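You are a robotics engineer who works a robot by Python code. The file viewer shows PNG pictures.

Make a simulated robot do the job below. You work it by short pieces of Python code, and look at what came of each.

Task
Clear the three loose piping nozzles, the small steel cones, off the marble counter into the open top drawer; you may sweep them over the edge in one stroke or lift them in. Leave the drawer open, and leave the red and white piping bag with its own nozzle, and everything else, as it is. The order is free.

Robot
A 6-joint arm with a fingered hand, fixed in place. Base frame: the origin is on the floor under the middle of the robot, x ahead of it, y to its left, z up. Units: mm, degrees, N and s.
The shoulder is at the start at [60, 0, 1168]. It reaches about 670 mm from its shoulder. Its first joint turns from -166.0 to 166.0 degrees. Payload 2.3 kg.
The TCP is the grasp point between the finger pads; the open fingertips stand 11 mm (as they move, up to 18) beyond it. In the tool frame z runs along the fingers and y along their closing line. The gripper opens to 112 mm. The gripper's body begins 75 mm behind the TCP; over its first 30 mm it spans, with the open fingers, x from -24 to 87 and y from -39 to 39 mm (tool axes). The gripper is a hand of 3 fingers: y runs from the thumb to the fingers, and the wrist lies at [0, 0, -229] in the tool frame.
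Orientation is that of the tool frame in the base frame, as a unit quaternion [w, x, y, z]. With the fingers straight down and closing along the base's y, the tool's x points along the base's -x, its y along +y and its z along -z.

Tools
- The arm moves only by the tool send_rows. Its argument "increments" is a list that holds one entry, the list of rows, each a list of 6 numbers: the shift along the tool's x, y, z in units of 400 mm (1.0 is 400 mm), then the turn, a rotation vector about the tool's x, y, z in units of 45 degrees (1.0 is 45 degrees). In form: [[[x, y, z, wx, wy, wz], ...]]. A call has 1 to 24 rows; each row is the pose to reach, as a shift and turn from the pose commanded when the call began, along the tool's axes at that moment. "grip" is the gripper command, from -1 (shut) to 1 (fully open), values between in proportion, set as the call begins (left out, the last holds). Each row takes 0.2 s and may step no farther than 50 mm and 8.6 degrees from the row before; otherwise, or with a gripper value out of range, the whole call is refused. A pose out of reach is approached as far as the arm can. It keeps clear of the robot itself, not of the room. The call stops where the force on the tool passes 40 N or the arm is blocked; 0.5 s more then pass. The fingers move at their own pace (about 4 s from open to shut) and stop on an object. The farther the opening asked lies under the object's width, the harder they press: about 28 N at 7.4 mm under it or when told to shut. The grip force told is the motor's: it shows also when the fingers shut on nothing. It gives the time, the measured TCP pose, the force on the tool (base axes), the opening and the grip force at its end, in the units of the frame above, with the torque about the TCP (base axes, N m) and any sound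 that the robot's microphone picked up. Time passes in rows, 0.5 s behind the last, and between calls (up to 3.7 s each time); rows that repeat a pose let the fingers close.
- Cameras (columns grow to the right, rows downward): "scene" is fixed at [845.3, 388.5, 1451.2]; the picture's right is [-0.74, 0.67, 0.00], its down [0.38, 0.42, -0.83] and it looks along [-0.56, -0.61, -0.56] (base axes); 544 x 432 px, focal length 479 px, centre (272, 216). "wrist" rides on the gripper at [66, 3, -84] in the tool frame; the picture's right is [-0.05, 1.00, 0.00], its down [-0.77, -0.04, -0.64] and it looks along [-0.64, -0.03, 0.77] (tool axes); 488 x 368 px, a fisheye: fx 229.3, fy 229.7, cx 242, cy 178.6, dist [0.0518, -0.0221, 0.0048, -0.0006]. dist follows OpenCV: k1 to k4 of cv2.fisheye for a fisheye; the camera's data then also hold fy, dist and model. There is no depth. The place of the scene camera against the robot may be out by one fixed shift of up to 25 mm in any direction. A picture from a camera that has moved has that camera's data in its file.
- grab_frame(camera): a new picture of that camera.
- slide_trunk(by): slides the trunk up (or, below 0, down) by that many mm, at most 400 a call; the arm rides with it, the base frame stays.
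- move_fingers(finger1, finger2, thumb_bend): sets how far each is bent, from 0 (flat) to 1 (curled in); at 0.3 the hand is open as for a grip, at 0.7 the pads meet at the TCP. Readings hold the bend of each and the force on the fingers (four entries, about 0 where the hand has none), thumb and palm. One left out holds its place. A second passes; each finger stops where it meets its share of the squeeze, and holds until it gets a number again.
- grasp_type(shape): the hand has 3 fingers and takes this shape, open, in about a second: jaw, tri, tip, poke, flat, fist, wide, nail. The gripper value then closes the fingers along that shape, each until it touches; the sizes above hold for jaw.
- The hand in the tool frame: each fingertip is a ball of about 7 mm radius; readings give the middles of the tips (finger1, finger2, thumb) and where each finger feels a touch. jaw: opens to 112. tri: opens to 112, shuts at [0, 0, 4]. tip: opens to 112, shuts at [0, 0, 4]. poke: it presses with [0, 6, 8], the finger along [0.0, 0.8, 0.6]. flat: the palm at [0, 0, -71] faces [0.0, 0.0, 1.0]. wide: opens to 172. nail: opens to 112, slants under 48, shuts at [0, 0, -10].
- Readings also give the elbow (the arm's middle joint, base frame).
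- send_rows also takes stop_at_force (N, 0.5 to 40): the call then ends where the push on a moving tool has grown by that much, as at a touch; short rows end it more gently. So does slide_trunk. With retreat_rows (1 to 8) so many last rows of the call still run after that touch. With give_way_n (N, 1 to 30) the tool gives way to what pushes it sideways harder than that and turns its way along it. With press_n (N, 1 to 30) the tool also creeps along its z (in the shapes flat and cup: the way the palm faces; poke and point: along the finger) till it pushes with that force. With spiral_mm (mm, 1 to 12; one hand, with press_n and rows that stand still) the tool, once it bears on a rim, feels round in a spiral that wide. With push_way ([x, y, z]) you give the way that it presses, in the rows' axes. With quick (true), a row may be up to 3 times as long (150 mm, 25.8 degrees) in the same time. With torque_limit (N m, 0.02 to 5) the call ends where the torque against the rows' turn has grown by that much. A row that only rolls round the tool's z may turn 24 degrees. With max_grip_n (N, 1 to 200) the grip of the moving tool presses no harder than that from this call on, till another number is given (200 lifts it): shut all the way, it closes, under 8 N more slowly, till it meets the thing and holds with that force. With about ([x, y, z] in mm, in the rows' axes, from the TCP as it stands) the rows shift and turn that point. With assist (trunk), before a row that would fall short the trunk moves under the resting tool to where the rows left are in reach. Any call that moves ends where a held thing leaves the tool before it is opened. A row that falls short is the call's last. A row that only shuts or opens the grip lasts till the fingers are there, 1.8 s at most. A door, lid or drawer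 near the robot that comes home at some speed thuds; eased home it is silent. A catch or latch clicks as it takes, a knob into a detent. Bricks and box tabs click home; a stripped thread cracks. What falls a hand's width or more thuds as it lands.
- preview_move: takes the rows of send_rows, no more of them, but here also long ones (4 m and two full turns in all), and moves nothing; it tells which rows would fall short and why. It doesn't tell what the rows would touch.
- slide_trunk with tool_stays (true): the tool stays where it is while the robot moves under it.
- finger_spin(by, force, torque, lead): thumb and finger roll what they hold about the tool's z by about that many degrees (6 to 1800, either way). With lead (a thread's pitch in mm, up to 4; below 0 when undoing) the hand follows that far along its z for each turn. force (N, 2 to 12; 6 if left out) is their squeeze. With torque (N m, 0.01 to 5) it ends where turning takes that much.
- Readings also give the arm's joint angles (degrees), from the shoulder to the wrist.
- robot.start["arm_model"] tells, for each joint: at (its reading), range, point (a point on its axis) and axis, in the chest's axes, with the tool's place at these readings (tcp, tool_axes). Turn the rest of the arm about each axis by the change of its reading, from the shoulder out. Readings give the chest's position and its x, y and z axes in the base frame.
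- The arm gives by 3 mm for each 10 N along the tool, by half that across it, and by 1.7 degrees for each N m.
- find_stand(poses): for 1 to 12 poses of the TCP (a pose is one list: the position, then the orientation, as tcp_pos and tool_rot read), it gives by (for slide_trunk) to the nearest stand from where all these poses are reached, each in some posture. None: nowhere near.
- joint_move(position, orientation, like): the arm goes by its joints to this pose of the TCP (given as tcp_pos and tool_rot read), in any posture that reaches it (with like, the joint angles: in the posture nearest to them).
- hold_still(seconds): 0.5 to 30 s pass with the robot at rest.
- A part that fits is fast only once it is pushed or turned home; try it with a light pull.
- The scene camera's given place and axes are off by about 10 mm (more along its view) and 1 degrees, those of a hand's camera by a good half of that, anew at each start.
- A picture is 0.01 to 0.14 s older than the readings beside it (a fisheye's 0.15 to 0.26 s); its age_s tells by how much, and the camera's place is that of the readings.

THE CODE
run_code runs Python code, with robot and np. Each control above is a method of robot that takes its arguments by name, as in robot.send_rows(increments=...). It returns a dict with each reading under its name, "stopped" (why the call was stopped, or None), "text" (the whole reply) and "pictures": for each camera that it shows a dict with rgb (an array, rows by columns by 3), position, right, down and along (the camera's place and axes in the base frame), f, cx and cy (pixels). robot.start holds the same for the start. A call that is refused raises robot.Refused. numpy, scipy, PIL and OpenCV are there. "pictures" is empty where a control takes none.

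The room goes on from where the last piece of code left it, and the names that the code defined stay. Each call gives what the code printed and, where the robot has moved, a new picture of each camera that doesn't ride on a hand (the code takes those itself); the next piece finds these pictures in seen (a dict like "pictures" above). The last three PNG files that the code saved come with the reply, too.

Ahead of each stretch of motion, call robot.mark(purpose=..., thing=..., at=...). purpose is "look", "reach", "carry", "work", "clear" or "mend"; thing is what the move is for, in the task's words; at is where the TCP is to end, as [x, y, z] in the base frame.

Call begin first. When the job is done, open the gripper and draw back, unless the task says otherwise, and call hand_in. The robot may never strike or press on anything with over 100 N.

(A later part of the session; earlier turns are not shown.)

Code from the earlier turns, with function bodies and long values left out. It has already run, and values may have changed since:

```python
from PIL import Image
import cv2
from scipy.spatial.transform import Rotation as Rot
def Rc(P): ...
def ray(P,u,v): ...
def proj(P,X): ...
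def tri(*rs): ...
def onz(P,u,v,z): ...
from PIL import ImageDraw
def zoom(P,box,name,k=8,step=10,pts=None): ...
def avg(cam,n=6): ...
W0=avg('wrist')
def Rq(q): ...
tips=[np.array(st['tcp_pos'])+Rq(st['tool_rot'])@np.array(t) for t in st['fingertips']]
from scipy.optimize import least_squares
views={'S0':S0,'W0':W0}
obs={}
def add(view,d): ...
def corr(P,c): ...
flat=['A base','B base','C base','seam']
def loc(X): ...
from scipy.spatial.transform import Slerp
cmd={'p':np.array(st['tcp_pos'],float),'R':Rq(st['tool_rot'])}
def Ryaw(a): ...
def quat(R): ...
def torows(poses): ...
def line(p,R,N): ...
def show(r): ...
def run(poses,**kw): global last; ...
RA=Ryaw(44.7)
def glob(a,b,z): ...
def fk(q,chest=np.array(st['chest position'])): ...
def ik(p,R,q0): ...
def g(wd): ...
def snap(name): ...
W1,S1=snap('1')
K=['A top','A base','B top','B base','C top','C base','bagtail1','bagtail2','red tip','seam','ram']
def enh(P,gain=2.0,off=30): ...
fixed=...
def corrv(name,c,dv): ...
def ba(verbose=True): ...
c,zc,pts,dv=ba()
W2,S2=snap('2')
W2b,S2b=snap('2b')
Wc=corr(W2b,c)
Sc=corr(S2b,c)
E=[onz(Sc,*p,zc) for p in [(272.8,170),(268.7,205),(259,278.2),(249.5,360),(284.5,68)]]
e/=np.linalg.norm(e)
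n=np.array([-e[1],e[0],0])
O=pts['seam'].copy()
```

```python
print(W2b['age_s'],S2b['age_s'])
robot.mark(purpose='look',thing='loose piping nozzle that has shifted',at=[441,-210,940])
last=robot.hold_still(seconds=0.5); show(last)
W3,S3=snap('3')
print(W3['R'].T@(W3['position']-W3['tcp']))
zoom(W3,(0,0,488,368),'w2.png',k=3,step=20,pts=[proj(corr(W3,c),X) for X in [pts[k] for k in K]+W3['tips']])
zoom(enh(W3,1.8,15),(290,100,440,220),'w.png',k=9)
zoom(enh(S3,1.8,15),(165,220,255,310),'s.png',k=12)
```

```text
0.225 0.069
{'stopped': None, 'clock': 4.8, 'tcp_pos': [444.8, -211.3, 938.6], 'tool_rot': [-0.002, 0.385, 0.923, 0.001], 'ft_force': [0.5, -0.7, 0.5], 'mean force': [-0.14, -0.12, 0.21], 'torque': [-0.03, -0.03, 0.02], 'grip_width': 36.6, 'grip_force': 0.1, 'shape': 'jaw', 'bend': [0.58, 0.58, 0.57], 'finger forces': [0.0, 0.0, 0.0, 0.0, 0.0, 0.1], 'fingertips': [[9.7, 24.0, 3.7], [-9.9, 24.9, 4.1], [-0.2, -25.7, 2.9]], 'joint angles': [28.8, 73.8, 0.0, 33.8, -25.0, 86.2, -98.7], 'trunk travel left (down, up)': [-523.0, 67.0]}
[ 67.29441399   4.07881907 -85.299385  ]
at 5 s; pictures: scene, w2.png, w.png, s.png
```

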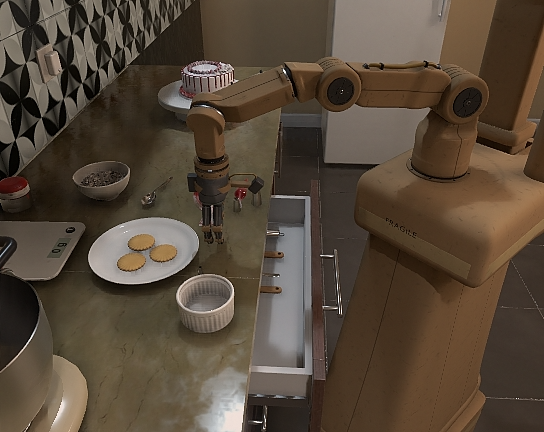

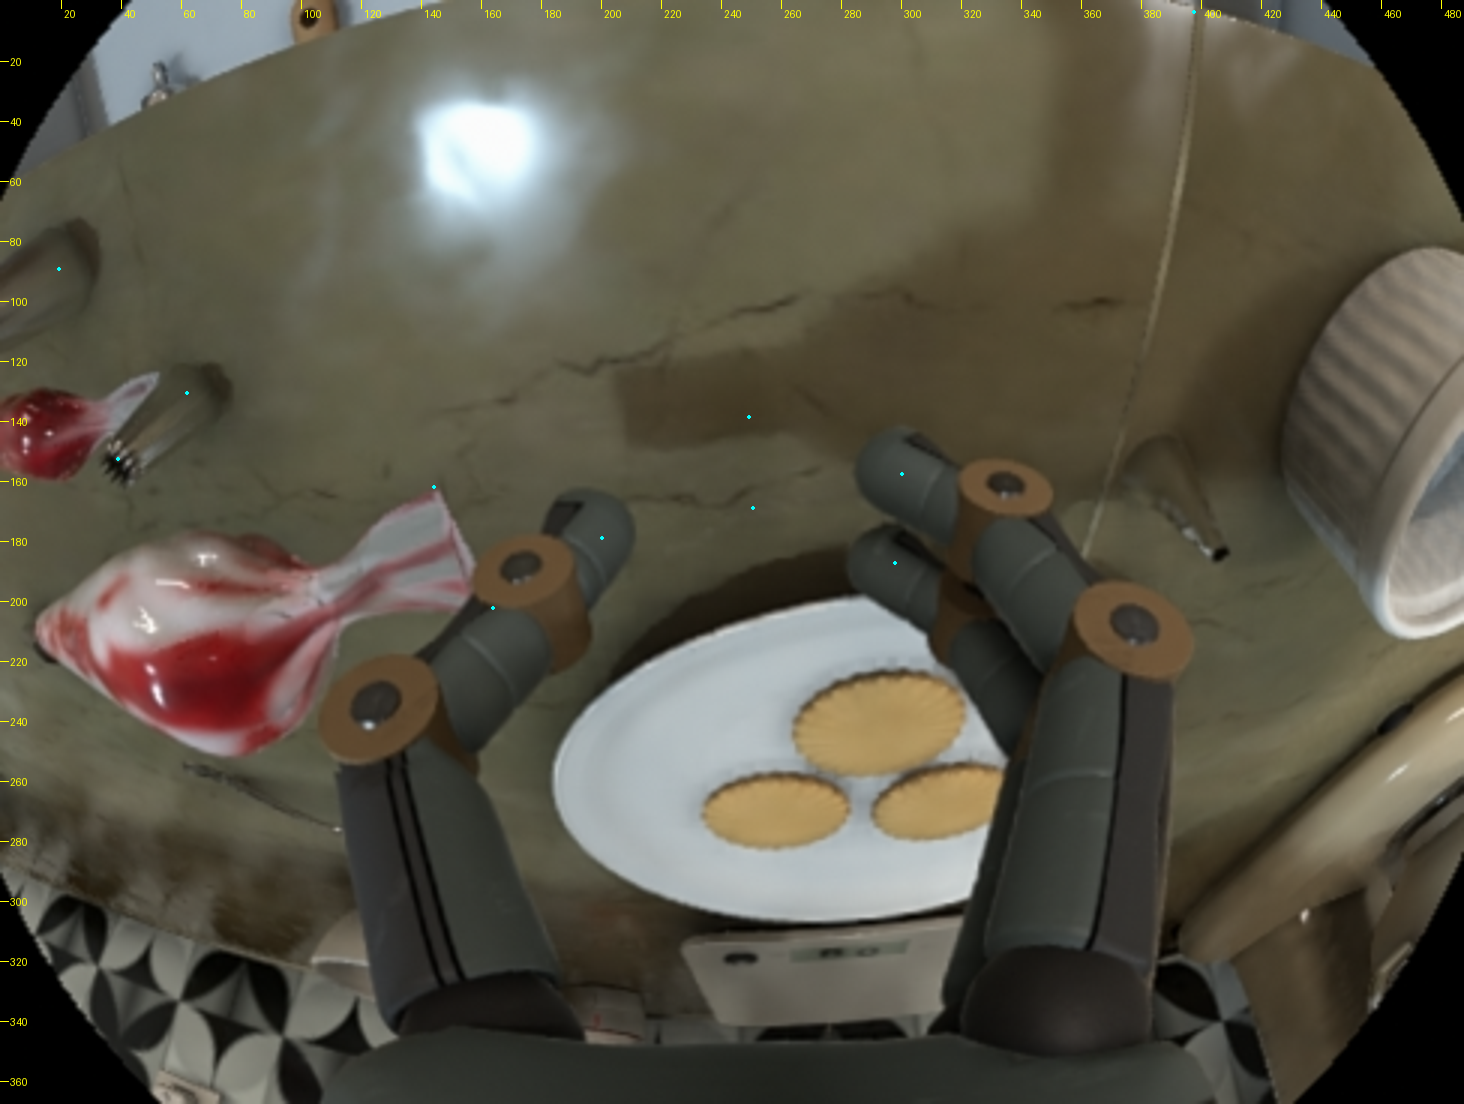

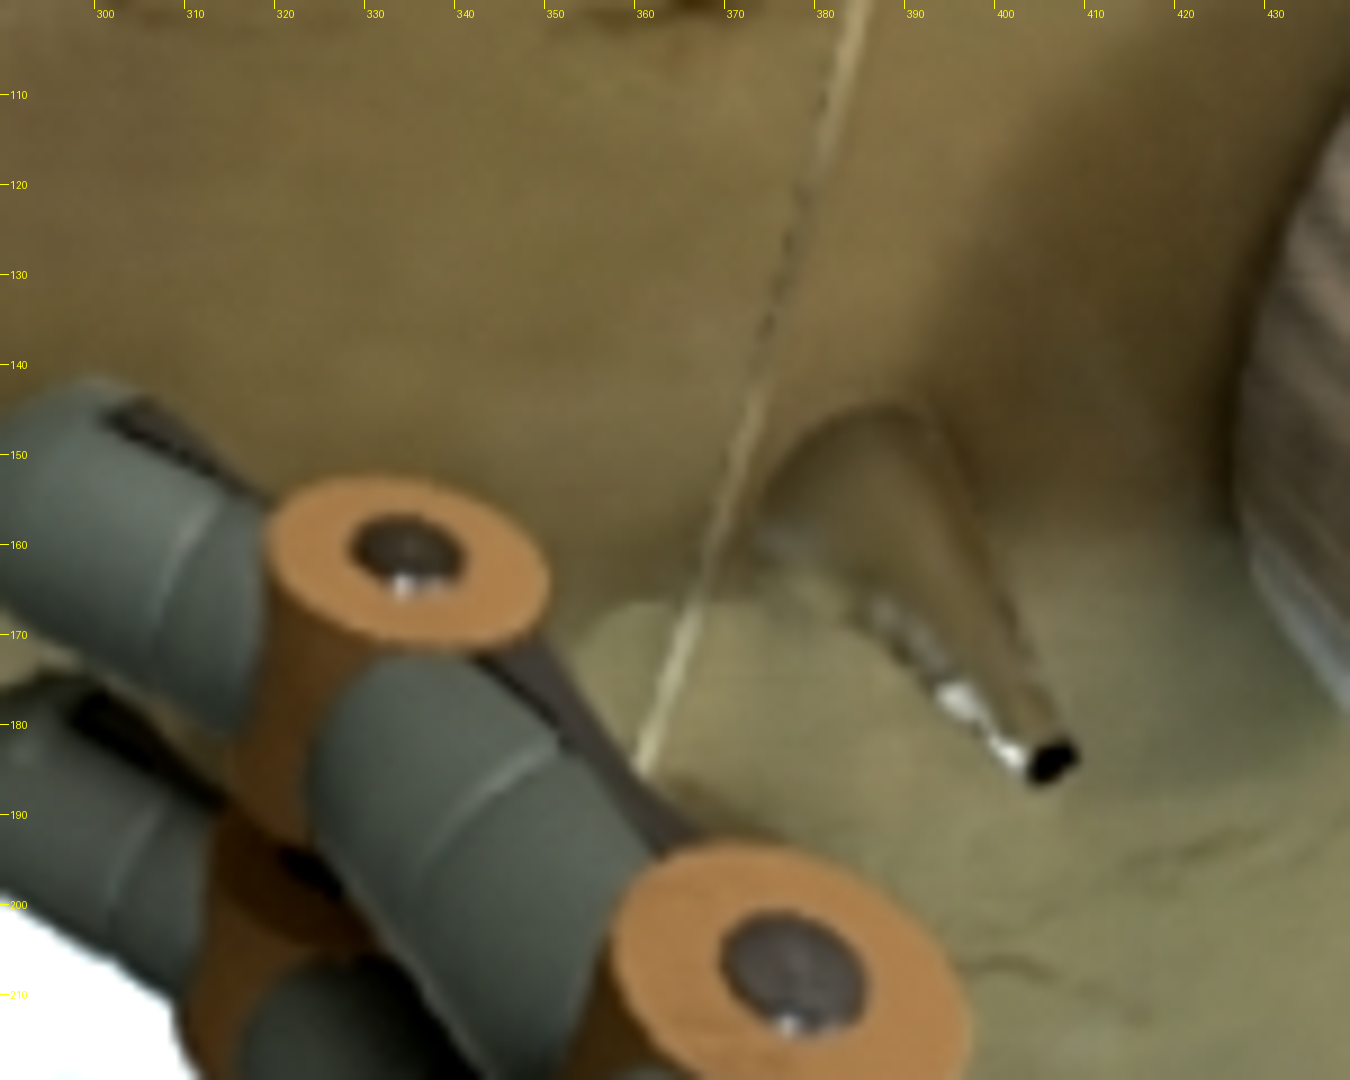

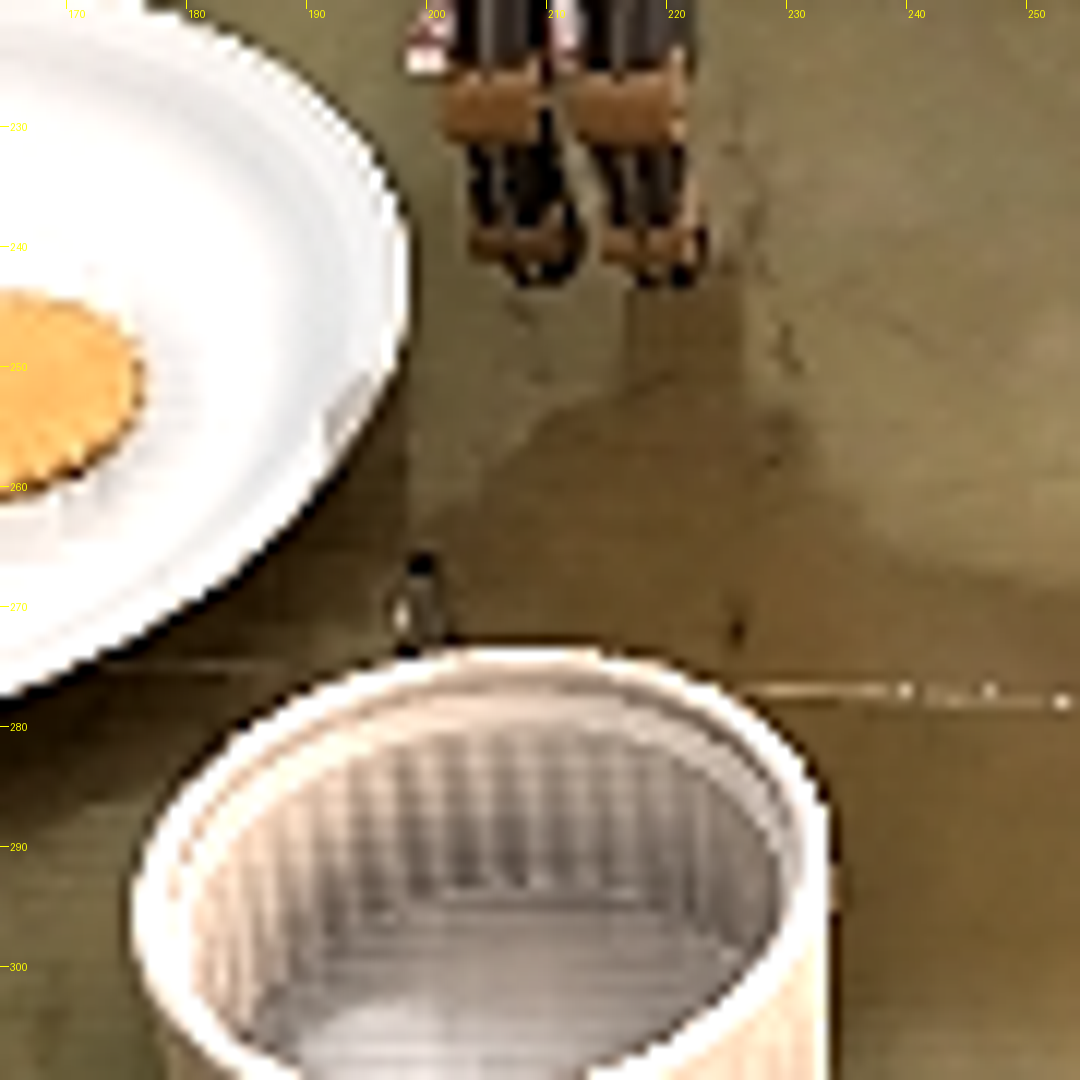

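```python
Wc=corr(W3,c);Sc=corr(S3,c)
print(tri(ray(Wc,406.3,184),ray(Sc,199.6,266.4)), onz(Wc,406.3,184,932.2),onz(Sc,199.6,266.4,932.2), onz(Wc,385.3,156.5,901))
A2=onz(Sc,199.6,266.4,932.2); print(loc(A2))
print('ram base',[loc(onz(Wc,*p,901)) for p in [(426.5,150),(430,125),(440,105)]])
print('ram rim',[loc(onz(Wc,*p,943)) for p in [(457,195),(461,165),(472,138)]])
print('plate rim',[loc(onz(Sc,*p,918)) for p in [(198.5,243),(195,256),(185,267),(175,273),(165,277.5)]])
# finger joints in the tool frame, from the wrist picture (on the planes of the fingers' sides)
def ontoolx(P,u,v,x):
    o,d=ray(corr(P,c),u,v); o=P['R'].T@(o-P['tcp']); d=P['R'].T@d; return (o+d*(x-o[0])/d[0]).round(1)
print('finger joints',ontoolx(W3,334.5,161,18),ontoolx(W3,350.5,163,18),ontoolx(W3,377.5,207.5,19),ontoolx(W3,397,211,19))
print('thumb joints',ontoolx(W3,173,188,9),ontoolx(W3,157.5,191,9),ontoolx(W3,125,233.5,10),ontoolx(W3,106,239,10))
# top view map
def topview(P,z,a0,a1,b0,b1,k,name,marks=[],gain=1.5):
    aa,bb=np.meshgrid(np.arange(a0,a1,1/k),np.arange(b1,b0,-1/k))
    X=O[None,None]+aa[...,None]*e+bb[...,None]*n; X[...,2]=z
    d=(X-P['position'])@Rc(P)
    if P.get('model')=='fisheye':
        r=np.hypot(d[...,0],d[...,1]); t=np.arctan2(r,d[...,2]); q=P['dist']; td=t*(1+q[0]*t**2+q[1]*t**4+q[2]*t**6+q[3]*t**8)
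        u=P['cx']+P['f']*td*d[...,0]/r; v=P['cy']+P['fy']*td*d[...,1]/r
    else: u=P['cx']+P['f']*d[...,0]/d[...,2]; v=P['cy']+P['f']*d[...,1]/d[...,2]
    im=cv2.remap(np.clip(P['rgb']*gain,0,255).astype(np.uint8),u.astype(np.float32),v.astype(np.float32),cv2.INTER_CUBIC)
    im=Image.fromarray(im); D=ImageDraw.Draw(im)
    for a in range(a0//20*20+20,a1,20): D.line([((a-a0)*k,0),((a-a0)*k,8)],fill='yellow'); D.text(((a-a0)*k,8),str(a),fill='yellow')
    for b in range(b0//20*20+20,b1,20): D.line([(0,(b1-b)*k),(8,(b1-b)*k)],fill='yellow'); D.text((10,(b1-b)*k-5),str(b),fill='yellow')
    for a,b,r in marks: D.ellipse([(a-r-a0)*k,(b1-b-r)*k,(a+r-a0)*k,(b1-b+r)*k],outline='cyan')
    im.save(name)
topview(corrv('W1',c,dv),918,-150,150,-200,20,4,'t.png',marks=[(*loc(A2)[:2],9),(85.5,-76.7,45)],gain=1.1)
```

```text
(array([ 522.30924923, -152.29375822,  934.03729308]), [0.2, 0.2]) [ 524.77635899 -151.94967944  932.2       ] [ 521.19232322 -154.42949852  932.2       ] [ 525.44563772 -152.00394297  901.        ]
[  10.7 -100.5  932.2]
ram base [array([ 54.6, -95.9, 901. ]), array([ 48.1, -74.3, 901. ]), array([ 51.6, -58. , 901. ])]
ram rim [array([  59.7, -105. ,  943. ]), array([ 44.6, -78.9, 943. ]), array([ 42.9, -59.9, 943. ])]
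plate rim [array([ -72.5, -119.5,  918. ]), array([ -34. , -118.6,  918. ]), array([  -2.7, -130.2,  918. ]), array([  14. , -144.2,  918. ]), array([  26.5, -158.6,  918. ])]
finger joints [ 18.   34.8 -11.4] [ 18.   41.5 -13.2] [ 19.   41.5 -39.5] [ 19.   48.4 -41.9]
thumb joints [  9.  -34.  -13.9] [  9.  -40.8 -15.5] [ 10.  -47.2 -39.5] [ 10.  -54.6 -42.5]
at 5 s; pictures: t.png
```

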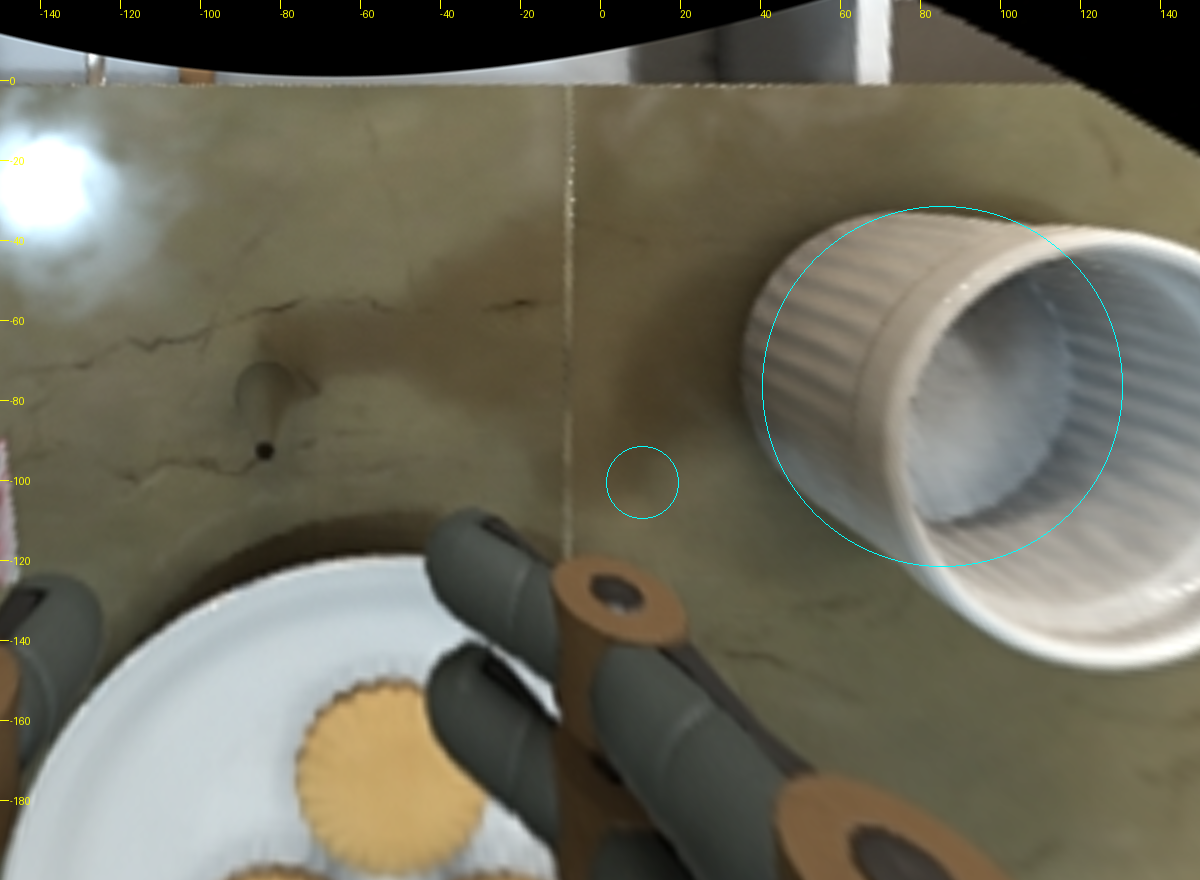

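```python
# plate rim fit from two views
W1c=corrv('W1',c,dv)
rp=[(Sc,p) for p in [(198.5,243),(195,256),(185,267),(175,273),(165,277.5),(88,256),(133,284),(155,217)]]+[(W1c,p) for p in [(290,154),(250,159),(220,173),(190.5,215),(270,271)]]
o=least_squares(lambda x:[np.linalg.norm(onz(P,*p,x[2])[:2]-x[:2])-x[3] for P,p in rp],[550,-280,918,95]); plate=o.x; print(plate.round(1),o.fun.round(1),loc(plate[:3]))
def lean(R,p,deg):
    rad=np.array([p[0]-60,p[1],0.]);rad/=np.linalg.norm(rad)
    return Rot.from_rotvec(np.cross([0,0,-1.],rad)*np.radians(deg)).as_matrix()@R
def hand(wd):
    h=wd/2; S=[]
    def seg(a,b,r):
        for t in np.linspace(0,1,6): S.append([*(np.array(a)*(1-t)+np.array(b)*t),r])
    for x in (10,-10):
        seg((x,h+7,4),(x,h+17,-11.5),7.3); seg((x,h+17,-11.5),(x,.7*h+29,-40),9); seg((x,.7*h+29,-40),(x,25,-78),9.5)
    seg((0,-h-8,3),(0,-h-16,-14),7.6); seg((0,-h-16,-14),(0,-.7*h-35,-40),9.5); seg((0,-.7*h-35,-40),(0,-25,-78),10)
    return np.array(S)
def dcyl(X,cx,cy,r,ztop):
    dr=np.hypot(X[:,0]-cx,X[:,1]-cy)-r; dz=X[:,2]-ztop
    return np.where((dr>0)&(dz>0),np.hypot(dr,dz),np.maximum(dr,dz))
def dcone(X,cx,cy,r0,r1,h):
    return np.min([dcyl(X,cx,cy,r0+(r1-r0)*t,901+h*t) for t in np.linspace(0,1,12)],0)
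ram=glob(86.5,-76.7,943)
A2=np.array([523.5,-152.5,901])
def clear(p,R,wd):
    H=hand(wd);X=p+H[:,:3]@R.T
    return {k:round(float((v-H[:,3]).min()),1) for k,v in dict(ram=dcyl(X,ram[0],ram[1],45,944),plate=dcyl(X,plate[0],plate[1],plate[3],plate[2]+1),A=dcone(X,A2[0],A2[1],9,2.3,31.5),top=X[:,2]-901).items()}
for ya in (-40,-47,-53,-60,-67):
    R=lean(Ryaw(44.6+ya),A2,13.5); print(ya,[clear(A2+[0,0,z],R,32) for z in (18.5,30,40,55)])
RA2=lean(Ryaw(44.6-53),A2,13.5)
def bez(ctrl,R,N,r0=0.,r1=1.):
    C=np.array([cmd['p']]+[np.array(x,float) for x in ctrl]); ts=np.linspace(0,1,400)
    from math import comb
    m=len(C)-1; B=sum(comb(m,i)*(ts**i*(1-ts)**(m-i))[:,None]*C[i] for i in range(m+1))
    L=np.r_[0,np.cumsum(np.linalg.norm(np.diff(B,axis=0),axis=1))];L/=L[-1]
    sl=Slerp([0,1],Rot.from_matrix([cmd['R'],R])); out=[]
    for i in range(1,N+1):
        s=(1-np.cos(np.pi*i/N))/2; u=np.clip((i/N-r0)/(r1-r0),0,1); u=(1-np.cos(np.pi*u))/2
        out.append((np.array([np.interp(s,L,B[:,j]) for j in range(3)]),sl(u).as_matrix()))
    return out
P=bez([cmd['p']+[5,5,35],[505,-165,975],[521,-152,956]],RA2,11)
for p,R in P: print(p.round(),clear(p,R,36),ik(p,R,last['joint angles']))
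print(ik(A2+[0,0,18.5],RA2,last['joint angles']))
print(robot.preview_move(increments=[torows(P+[(A2+[0,0,18.5],RA2)])])['text'])
```

```text
[ 558.3 -279.8  920.3   99.5] [-0.5  0.5  0.8 -0.4 -0.7  0.1 -0.1 -0.6 -0.4  0.7  0.5 -0.4  0.5] [ -50.8 -215.9  920.3]
-40 [{'ram': 0.4, 'plate': 12.7, 'A': 8.1, 'top': 2.8}, {'ram': 1.8, 'plate': 15.9, 'A': 10.5, 'top': 14.3}, {'ram': 5.0, 'plate': 22.2, 'A': 12.6, 'top': 24.3}, {'ram': 10.5, 'plate': 34.4, 'A': 18.0, 'top': 39.3}]
-47 [{'ram': 4.4, 'plate': 10.0, 'A': 8.0, 'top': 2.6}, {'ram': 5.6, 'plate': 13.5, 'A': 10.3, 'top': 14.1}, {'ram': 7.8, 'plate': 20.4, 'A': 12.4, 'top': 24.1}, {'ram': 12.6, 'plate': 33.2, 'A': 17.8, 'top': 39.1}]
-53 [{'ram': 8.0, 'plate': 7.9, 'A': 7.9, 'top': 2.5}, {'ram': 9.0, 'plate': 11.7, 'A': 10.3, 'top': 14.0}, {'ram': 10.3, 'plate': 19.0, 'A': 12.4, 'top': 24.0}, {'ram': 14.7, 'plate': 32.2, 'A': 17.7, 'top': 39.0}]
-60 [{'ram': 12.3, 'plate': 5.6, 'A': 7.9, 'top': 2.4}, {'ram': 13.1, 'plate': 9.8, 'A': 10.2, 'top': 13.9}, {'ram': 13.3, 'plate': 17.6, 'A': 12.3, 'top': 23.9}, {'ram': 17.2, 'plate': 31.2, 'A': 17.7, 'top': 38.9}]
-67 [{'ram': 16.2, 'plate': 3.4, 'A': 7.9, 'top': 2.4}, {'ram': 16.2, 'plate': 8.2, 'A': 10.2, 'top': 13.9}, {'ram': 16.2, 'plate': 16.3, 'A': 12.3, 'top': 23.9}, {'ram': 19.9, 'plate': 30.3, 'A': 17.7, 'top': 38.9}]
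[ 441. -210.  942.] {'ram': 82.2, 'plate': 20.9, 'A': 56.4, 'top': 30.0} (array([ 28.9,  70.4,   0. ,  39.8, -23.5,  82.4, -96.2]), np.float64(0.0))
[ 443. -208.  948.] {'ram': 80.8, 'plate': 24.0, 'A': 57.0, 'top': 36.3} (array([ 28.8,  68.6,   0. ,  41.7, -22.6,  81.3, -92.8]), np.float64(0.0))
[ 449. -204.  956.] {'ram': 75.9, 'plate': 29.2, 'A': 56.4, 'top': 43.7} (array([ 28.3,  66.9,  -0. ,  43.2, -21.5,  80.2, -87.2]), np.float64(0.0))
[ 459. -197.  963.] {'ram': 68.0, 'plate': 34.5, 'A': 50.7, 'top': 49.8} (array([ 27.3,  65.7,   0. ,  43.8, -20.3,  78.9, -79.6]), np.float64(0.0))
[ 471. -188.  967.] {'ram': 58.9, 'plate': 38.6, 'A': 40.6, 'top': 53.2} (array([ 25.8,  65.2,   0. ,  43.9, -19.2,  77.1, -70.5]), np.float64(0.0))
[ 484. -179.  969.] {'ram': 47.8, 'plate': 40.6, 'A': 32.1, 'top': 53.8} (array([ 24.1,  65.3,  -0. ,  43.7, -18.4,  74.8, -60.5]), np.float64(0.0))
[ 496. -170.  968.] {'ram': 36.7, 'plate': 40.6, 'A': 27.7, 'top': 52.0} (array([ 22.3,  65.8,  -0. ,  43.2, -17.9,  72.3, -50.4]), np.float64(0.0))
[ 507. -162.  965.] {'ram': 27.6, 'plate': 39.0, 'A': 26.1, 'top': 48.4} (array([ 20.6,  66.6,  -0. ,  42.6, -17.7,  69.9, -41.4]), np.float64(0.0))
[ 515. -157.  961.] {'ram': 20.8, 'plate': 36.3, 'A': 26.1, 'top': 44.0} (array([ 19.3,  67.4,   0. ,  42.2, -17.8,  67.9, -34.1]), np.float64(0.0))
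[ 520. -153.  957.] {'ram': 16.4, 'plate': 33.8, 'A': 23.2, 'top': 40.1} (array([ 18.5,  68. ,  -0. ,  42.2, -17.9,  66.3, -29.4]), np.float64(0.0))
[ 521. -152.  956.] {'ram': 14.9, 'plate': 32.7, 'A': 21.2, 'top': 38.5} (array([ 18.2,  68.2,   0. ,  42.3, -17.9,  65.6, -27.7]), np.float64(0.0))
(array([ 18.2,  74.8,   0. ,  38.5, -16.8,  62.2, -26.6]), np.float64(0.0))
every row is in reach
fingertips at the last pose, as now bent (base frame): [[551.0, -147.0, 920.0], [548.0, -167.0, 921.0], [501.0, -150.0, 910.0]]
at 5 s; pictures: scene
```

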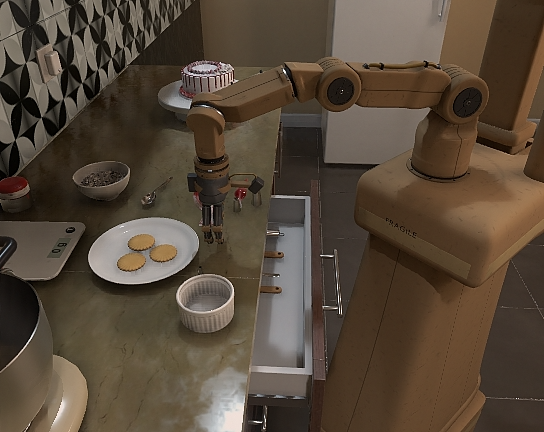

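```python
RA2=lean(Ryaw(44.6-53),A2,13)
robot.mark(purpose='reach',thing='loose piping nozzle, now by the ramekin',at=[523,-152,920])
r=run(bez([cmd['p']+[5,5,28],[505,-165,970],[519,-151,954]],RA2,12),grip=g(32))
W4,S4=snap('4')
print(W4['R'].T@(W4['position']-W4['tcp']))
ex=[A2,A2+[0,0,31.2]]
zoom(enh(W4,1.6,15),(150,80,350,230),'w.png',k=7,pts=[proj(corr(W4,c),X) for X in ex+W4['tips']])
zoom(W4,(0,0,488,368),'w2.png',k=3,step=20,pts=[proj(corr(W4,c),X) for X in ex+[pts[k] for k in K[2:]]+W4['tips']])
zoom(S4,(140,170,280,330),'s.png',k=7,pts=[proj(corr(S4,c),X) for X in W4['tips']])
```

```text
{'stopped': None, 'clock': 7.6, 'tcp_pos': [521.6, -151.8, 953.9], 'tool_rot': [0.093, 0.752, 0.649, 0.059], 'ft_force': [0.2, -0.2, -0.5], 'torque': [-0.01, 0.02, 0.01], 'grip_width': 31.4, 'grip_force': 0.1, 'shape': 'jaw', 'bend': [0.59, 0.59, 0.58], 'finger forces': [0.1, 0.0, 0.0, 0.0, 0.1, 0.1], 'fingertips': [[10.4, 21.9, 5.3], [-10.2, 21.9, 4.9], [0.2, -24.2, 2.6]], 'joint angles': [18.3, 70.4, 0.0, 38.5, -18.6, 68.5, -28.9], "joints allow a turn about the tool's z of": [200.0, -140.0], 'trunk travel left (down, up)': [-523.0, 67.0]}
[ 66.78539118   3.49139838 -81.87002908]
at 8 s; pictures: scene, w.png, w2.png, s.png
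```

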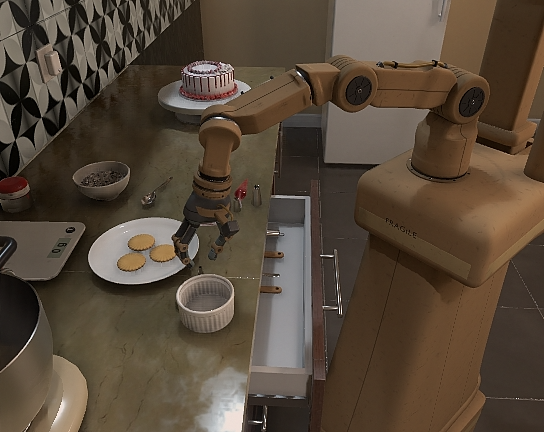

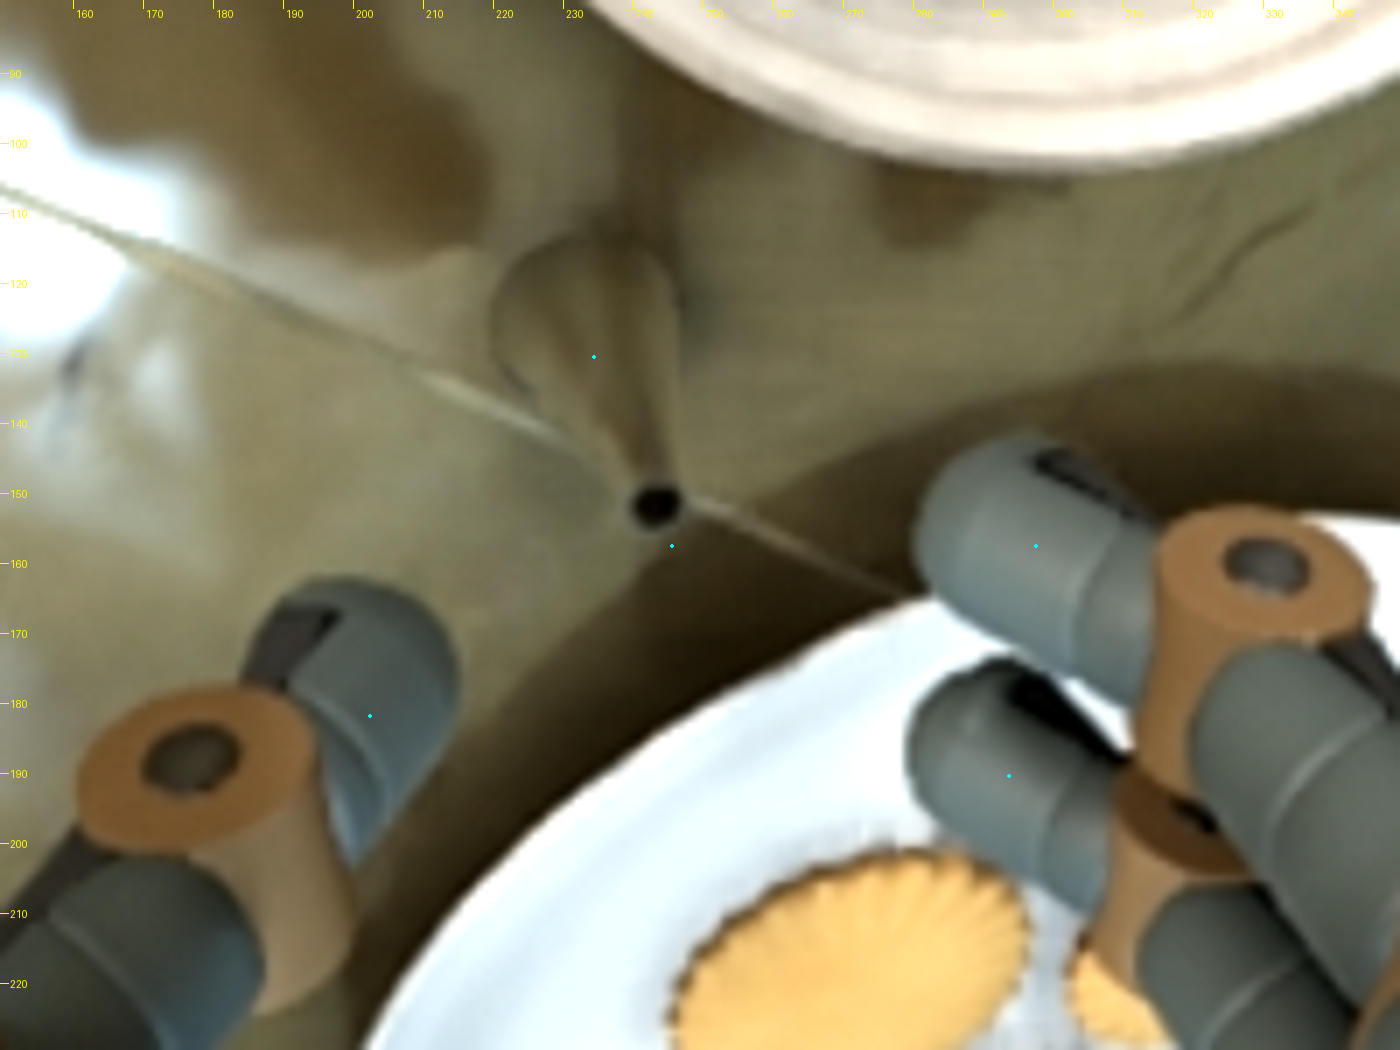

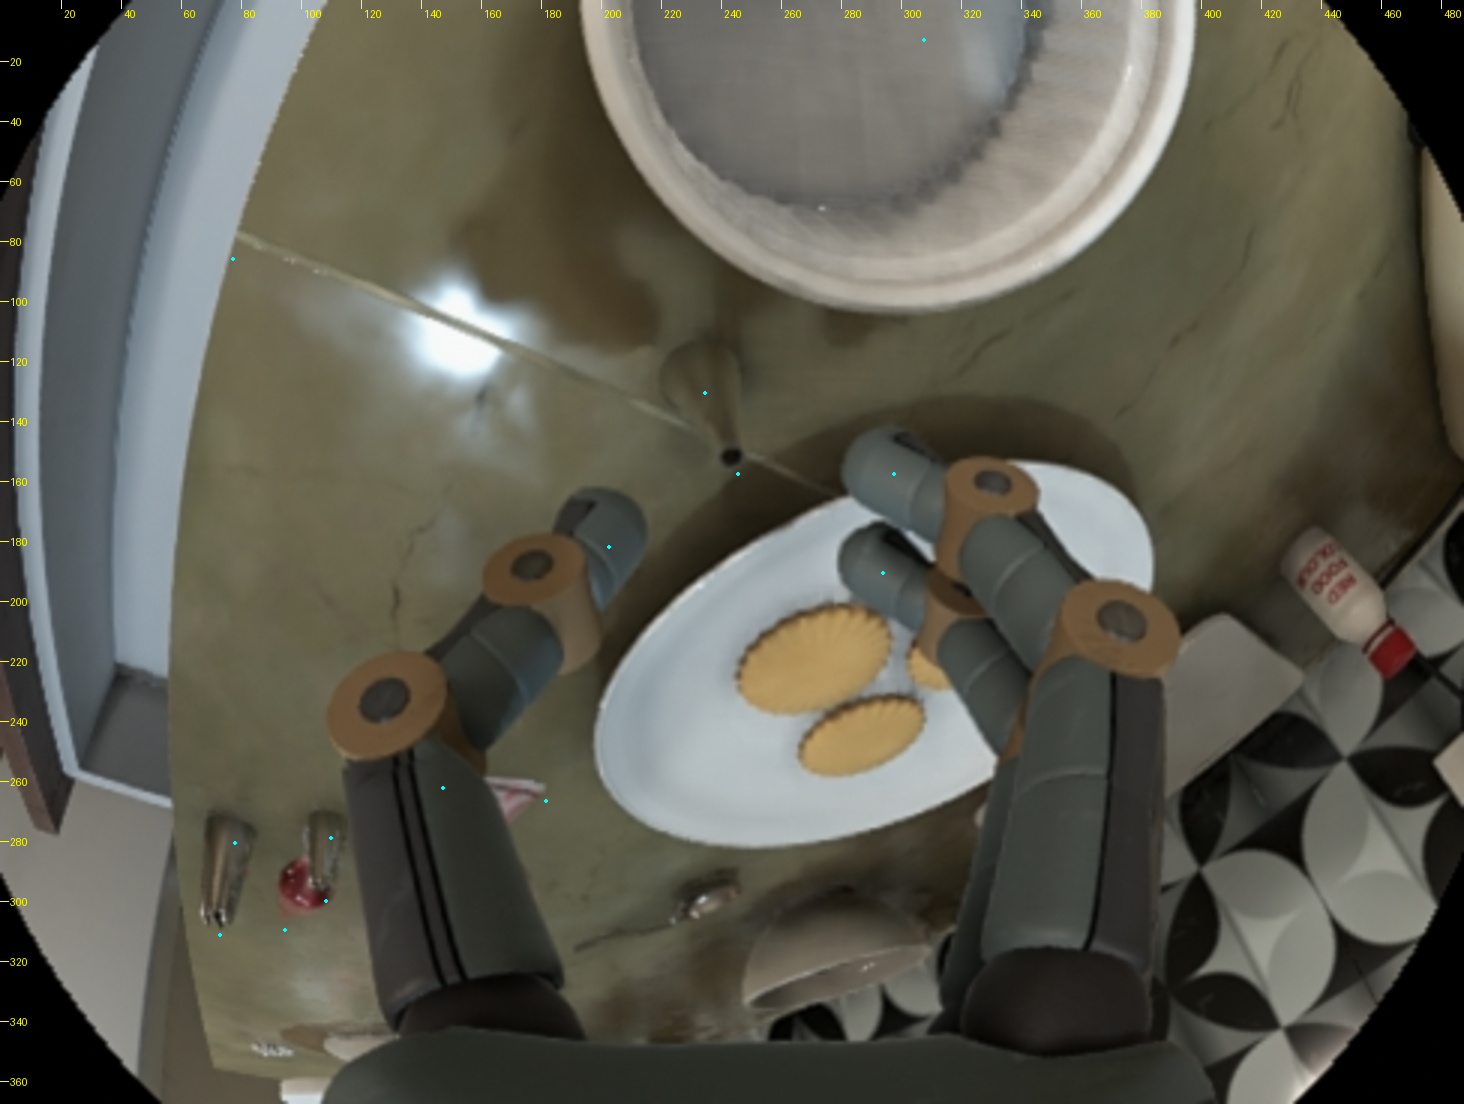

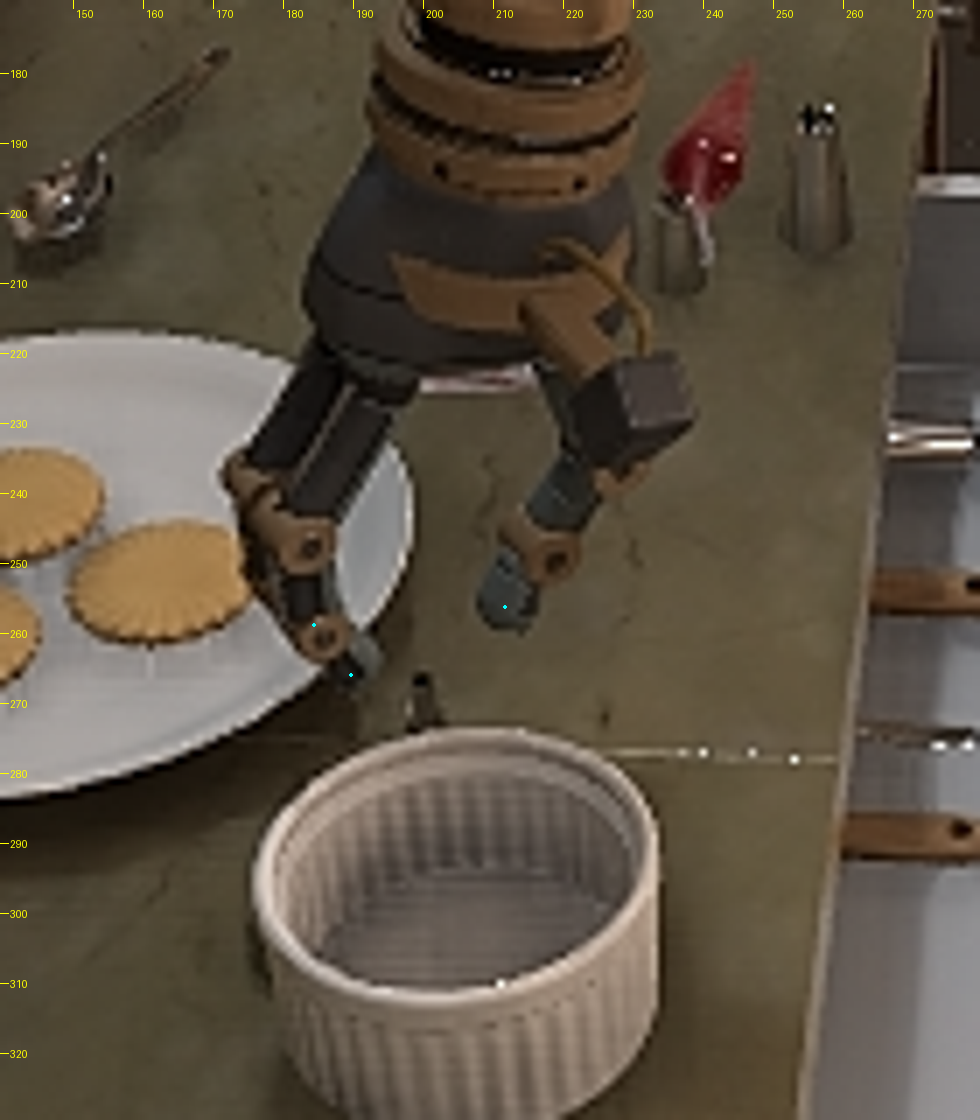

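```python
for v in ('W0','W1','W3','W4'):
    P=views[v]; print(v,(P['R'].T@Rc(P)).T.round(4).tolist())
Rm=Rot.from_matrix([views[v]['R'].T@Rc(views[v]) for v in ('W0','W1','W3','W4')]).mean().as_matrix(); pm=np.array([66.3,3.3,-84.2])
def campose(P):
    R=Rc(P)@Rm.T; return P['position']-R@pm,R
for v in ('W0','W1','W3','W4'): print(v,campose(views[v])[0].round(1),views[v]['tcp'])
def T(P,t):
    p,R=campose(P); return p+R@np.array(t)
fixed=fixed[:3]+[('W1',T(W1,[10,29.2,4.2]),(308.7,157.3),1.),('W1',T(W1,[-10,29.2,4.2]),(304.5,187),1.),('W1',T(W1,[0,-30.4,3]),(188.3,177.8),1.),
 ('W4',T(W4,[10,22.5,4.3]),(295,157),1.),('W4',T(W4,[-10,22.5,4.3]),(292.5,187),1.),('W4',T(W4,[0,-23.8,3]),(200.3,177),1.),('S0',T(W4,[0,-23.8,3]),(211.6,255.6),1.)]
add('S0',{'A2 top':(199.6,266.4)})
add('W3',{'A2 top':(406.3,184),'A2 base':(385.3,156.5),'bagtail2':(145.3,163),'hole':(102,6.5),'seam':(399,3.5),'B top':(39.5,154.5)})
add('W4',{'A2 top':(243.2,151.8),'A2 base':(233,126),'seam':(78.3,77.5),'bagtail1':(181,262),'C top':(72,305)})
flat.append('A2 base')
c,zc,pts,dv=ba()
for v in ('W3','W4'):
    Wc=corr(views[v],c); print(v,onz(Wc,*obs['A2 top'][v],pts['A2 top'][2]),onz(Wc,*obs['A2 base'][v],zc))
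```

```text
W0 [[-0.0461, 0.999, 0.0009], [-0.7705, -0.0351, -0.6364], [-0.6356, -0.03, 0.7714]]
W1 [[-0.0485, 0.9988, 0.0002], [-0.7698, -0.0373, -0.6372], [-0.6364, -0.031, 0.7707]]
W3 [[-0.0477, 0.9989, 0.0008], [-0.7697, -0.0361, -0.6375], [-0.6367, -0.031, 0.7705]]
W4 [[-0.0454, 0.999, -0.0014], [-0.7691, -0.0358, -0.638], [-0.6375, -0.0279, 0.77]]
W0 [ 334.4  -30.2 1201.2] [ 333.2  -29.4 1201.3]
W1 [ 442.8 -205.3  994.6] [ 442.  -207.   993.7]
W3 [ 444.6 -210.1  939.7] [ 444.8 -211.3  938.6]
W4 [ 522.5 -151.6  951.8] [ 521.6 -151.8  953.9]
c [7.03, -4.62, -20.71, 0.1, -0.74, -0.48, -3.3, -3.33, -3.19, -0.15, -0.05, -0.12, 900.3] sd [4.45 3.71 3.54 0.26 0.3  0.26 0.6  0.54 0.87 0.24 0.26 0.28 1.49] cost 22.720979543252554
{'W0': [-0.03, 0.18, 0.16, 0.16, 0.0, -0.12], 'W1': [0.1, 0.15, 0.17, -0.02, -0.01, 0.15], 'W3': [0.03, -0.12, -1.06, 0.12, 0.0, -0.25], 'W4': [-0.19, -0.4, 1.26, -0.18, 0.31, 0.15]}
A top [ 445.7 -208.9  931.3] [0.9 1.  1.6] {'S0': (-0.1, -0.0), 'W0': (0.1, 0.0), 'W1': (0.1, -0.0)}
A base [ 445.8 -208.8  900.1] [0.9 1.  1.6] {'S0': (-0.0, -0.2), 'W0': (-0.0, -0.1), 'W1': (-0.1, -0.0)}
B top [ 338.1 -288.8  928.8] [1.2 1.6 1.6] {'S0': (0.3, 0.0), 'W0': (0.3, -0.2), 'W1': (-0.3, 0.3), 'W3': (0.1, -0.1)}
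B base [ 338.  -288.8  900.8] [1.2 1.6 1.7] {'S0': (-0.0, 0.1), 'W0': (-1.1, -0.2), 'W1': (0.6, -0.1)}
C top [ 288.6 -281.9  941.1] [1.4 1.7 1.6] {'S0': (-0.1, 0.0), 'W0': (0.3, -0.1), 'W1': (0.4, 0.1), 'W4': (0.0, 0.6)}
C base [ 288.9 -281.9  899.7] [1.4 1.7 1.7] {'S0': (-0.0, -0.1), 'W0': (-0.9, 0.2), 'W1': (-0.2, -0.6)}
red tip [ 237.1 -377.7  901. ] [2.  3.  2.6] {'S0': (0.2, 0.1), 'W0': (0.0, -0.0), 'W1': (0.0, 0.1)}
bagtail1 [ 433.2 -292.9  902.5] [1.1 1.6 1.8] {'S0': (-0.0, -0.2), 'W0': (0.3, -0.1), 'W1': (-0.1, 0.0), 'W4': (0.1, -0.0)}
bagtail2 [ 403.1 -268.4  901.8] [1.  1.7 2.1] {'S0': (0.1, 0.1), 'W0': (0.0, 0.2), 'W1': (-0.1, -0.1), 'W3': (0.0, 0.0)}
hole [ 261.5 -236.5  771.1] [1.7 1.9 3. ] {'S0': (-0.1, 0.0), 'W0': (0.1, 0.0), 'W1': (-0.2, 0.4), 'W3': (0.1, -0.3)}
hole2 [ 341.4 -155.3  767.6] [1.7 2.1 3.1] {'S0': (-0.3, -0.1), 'W0': (0.3, -0.2)}
boxout [483.2  81.8 836. ] [2.3 2.4 3.1] {'S0': (-0.8, -0.1), 'W0': (1.5, -0.5)}
boxin [481.3  65.5 835.1] [1.9 1.5 2.4] {'S0': (-0.2, -0.0), 'W0': (0.2, -0.1)}
frout [490.5 116.7 863.8] [2.1 1.4 2.3] {'S0': (0.1, 0.0), 'W0': (-0.2, 0.1)}
frin [502.3 105.1 862.8] [2.3 2.1 2.9] {'S0': (0.7, 0.1), 'W0': (-1.5, 0.5)}
hend [322.8   3.8 796.6] [1.8 1.6 2.6] {'S0': (-0.1, -0.0), 'W0': (0.1, -0.1)}
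seam [444.5 -88.6 899.7] [1.  0.9 1.3] {'S0': (-0.0, 0.2), 'W0': (-0.0, 0.3), 'W1': (0.2, -0.2), 'W3': (-0.0, 0.0), 'W4': (-0.1, 0.2)}
ram [560.8 -81.5 942.1] [1.5 1.6 2. ] {'S0': (0.3, 0.2), 'W0': (-0.3, 0.3)}
A2 top [ 524.3 -151.   932. ] [0.9 1.  1.3] {'S0': (0.1, 0.2), 'W3': (-0.0, 0.2), 'W4': (-0.1, -0.1)}
A2 base [ 524.4 -151.1  901.4] [1.1 1.  1.5] {'W3': (-0.2, -0.1), 'W4': (0.1, -0.1)}
[('S0', [-0.3, -0.4]), ('S0', [-0.6, -0.2]), ('S0', [1.7, -0.6]), ('W1', [0.3, -1.4]), ('W1', [-0.6, 0.2]), ('W1', [-0.2, 0.1]), ('W4', [0.3, -0.9]), ('W4', [-1.0, 0.5]), ('W4', [0.5, 0.5]), ('S0', [-0.0, 0.5])]
W3 [ 525.60204668 -150.26701544  932.04620515] [ 526.84903051 -150.3982801   900.30315883]
W4 [ 524.78375754 -149.2461342   932.04620515] [ 525.00859734 -150.13023232  900.30315883]
at 8 s; pictures: none, as the robot has not moved
```

```python
robot.mark(purpose='reach',thing='loose piping nozzle by the ramekin',at=[522,-150,919])
r=run(line([519.3,-149.5,920],RA2,5))
W5,S5=snap('5'); print(campose(W5)[0])
ex=[pts['A2 base'],pts['A2 top']]
zoom(enh(W5,1.6,15),(150,80,350,230),'w.png',k=7,pts=[proj(corr(W5,c),X) for X in ex+[T(W5,t) for t in last['fingertips']]+[T(W5,[0,1.5,3.5])]])
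zoom(S5,(140,170,280,330),'s.png',k=7)
```

```text
{'stopped': None, 'clock': 9.0, 'tcp_pos': [520.1, -150.3, 918.9], 'tool_rot': [0.093, 0.752, 0.65, 0.059], 'ft_force': [-0.4, 0.5, -0.5], 'torque': [0.0, -0.01, -0.01], 'grip_width': 31.4, 'grip_force': 0.0, 'shape': 'jaw', 'bend': [0.59, 0.59, 0.58], 'finger forces': [0.0, 0.1, 0.0, 0.0, 0.1, 0.0], 'fingertips': [[10.4, 21.9, 5.3], [-10.2, 21.9, 4.9], [0.2, -24.2, 2.6]], 'joint angles': [18.2, 74.7, 0.0, 38.8, -16.8, 62.9, -27.1], "joints allow a turn about the tool's z of": [200.0, -140.0], 'trunk travel left (down, up)': [-523.0, 67.0]}
[ 522.04844691 -150.02224664  918.68254556]
at 9 s; pictures: scene, w.png, s.png
```

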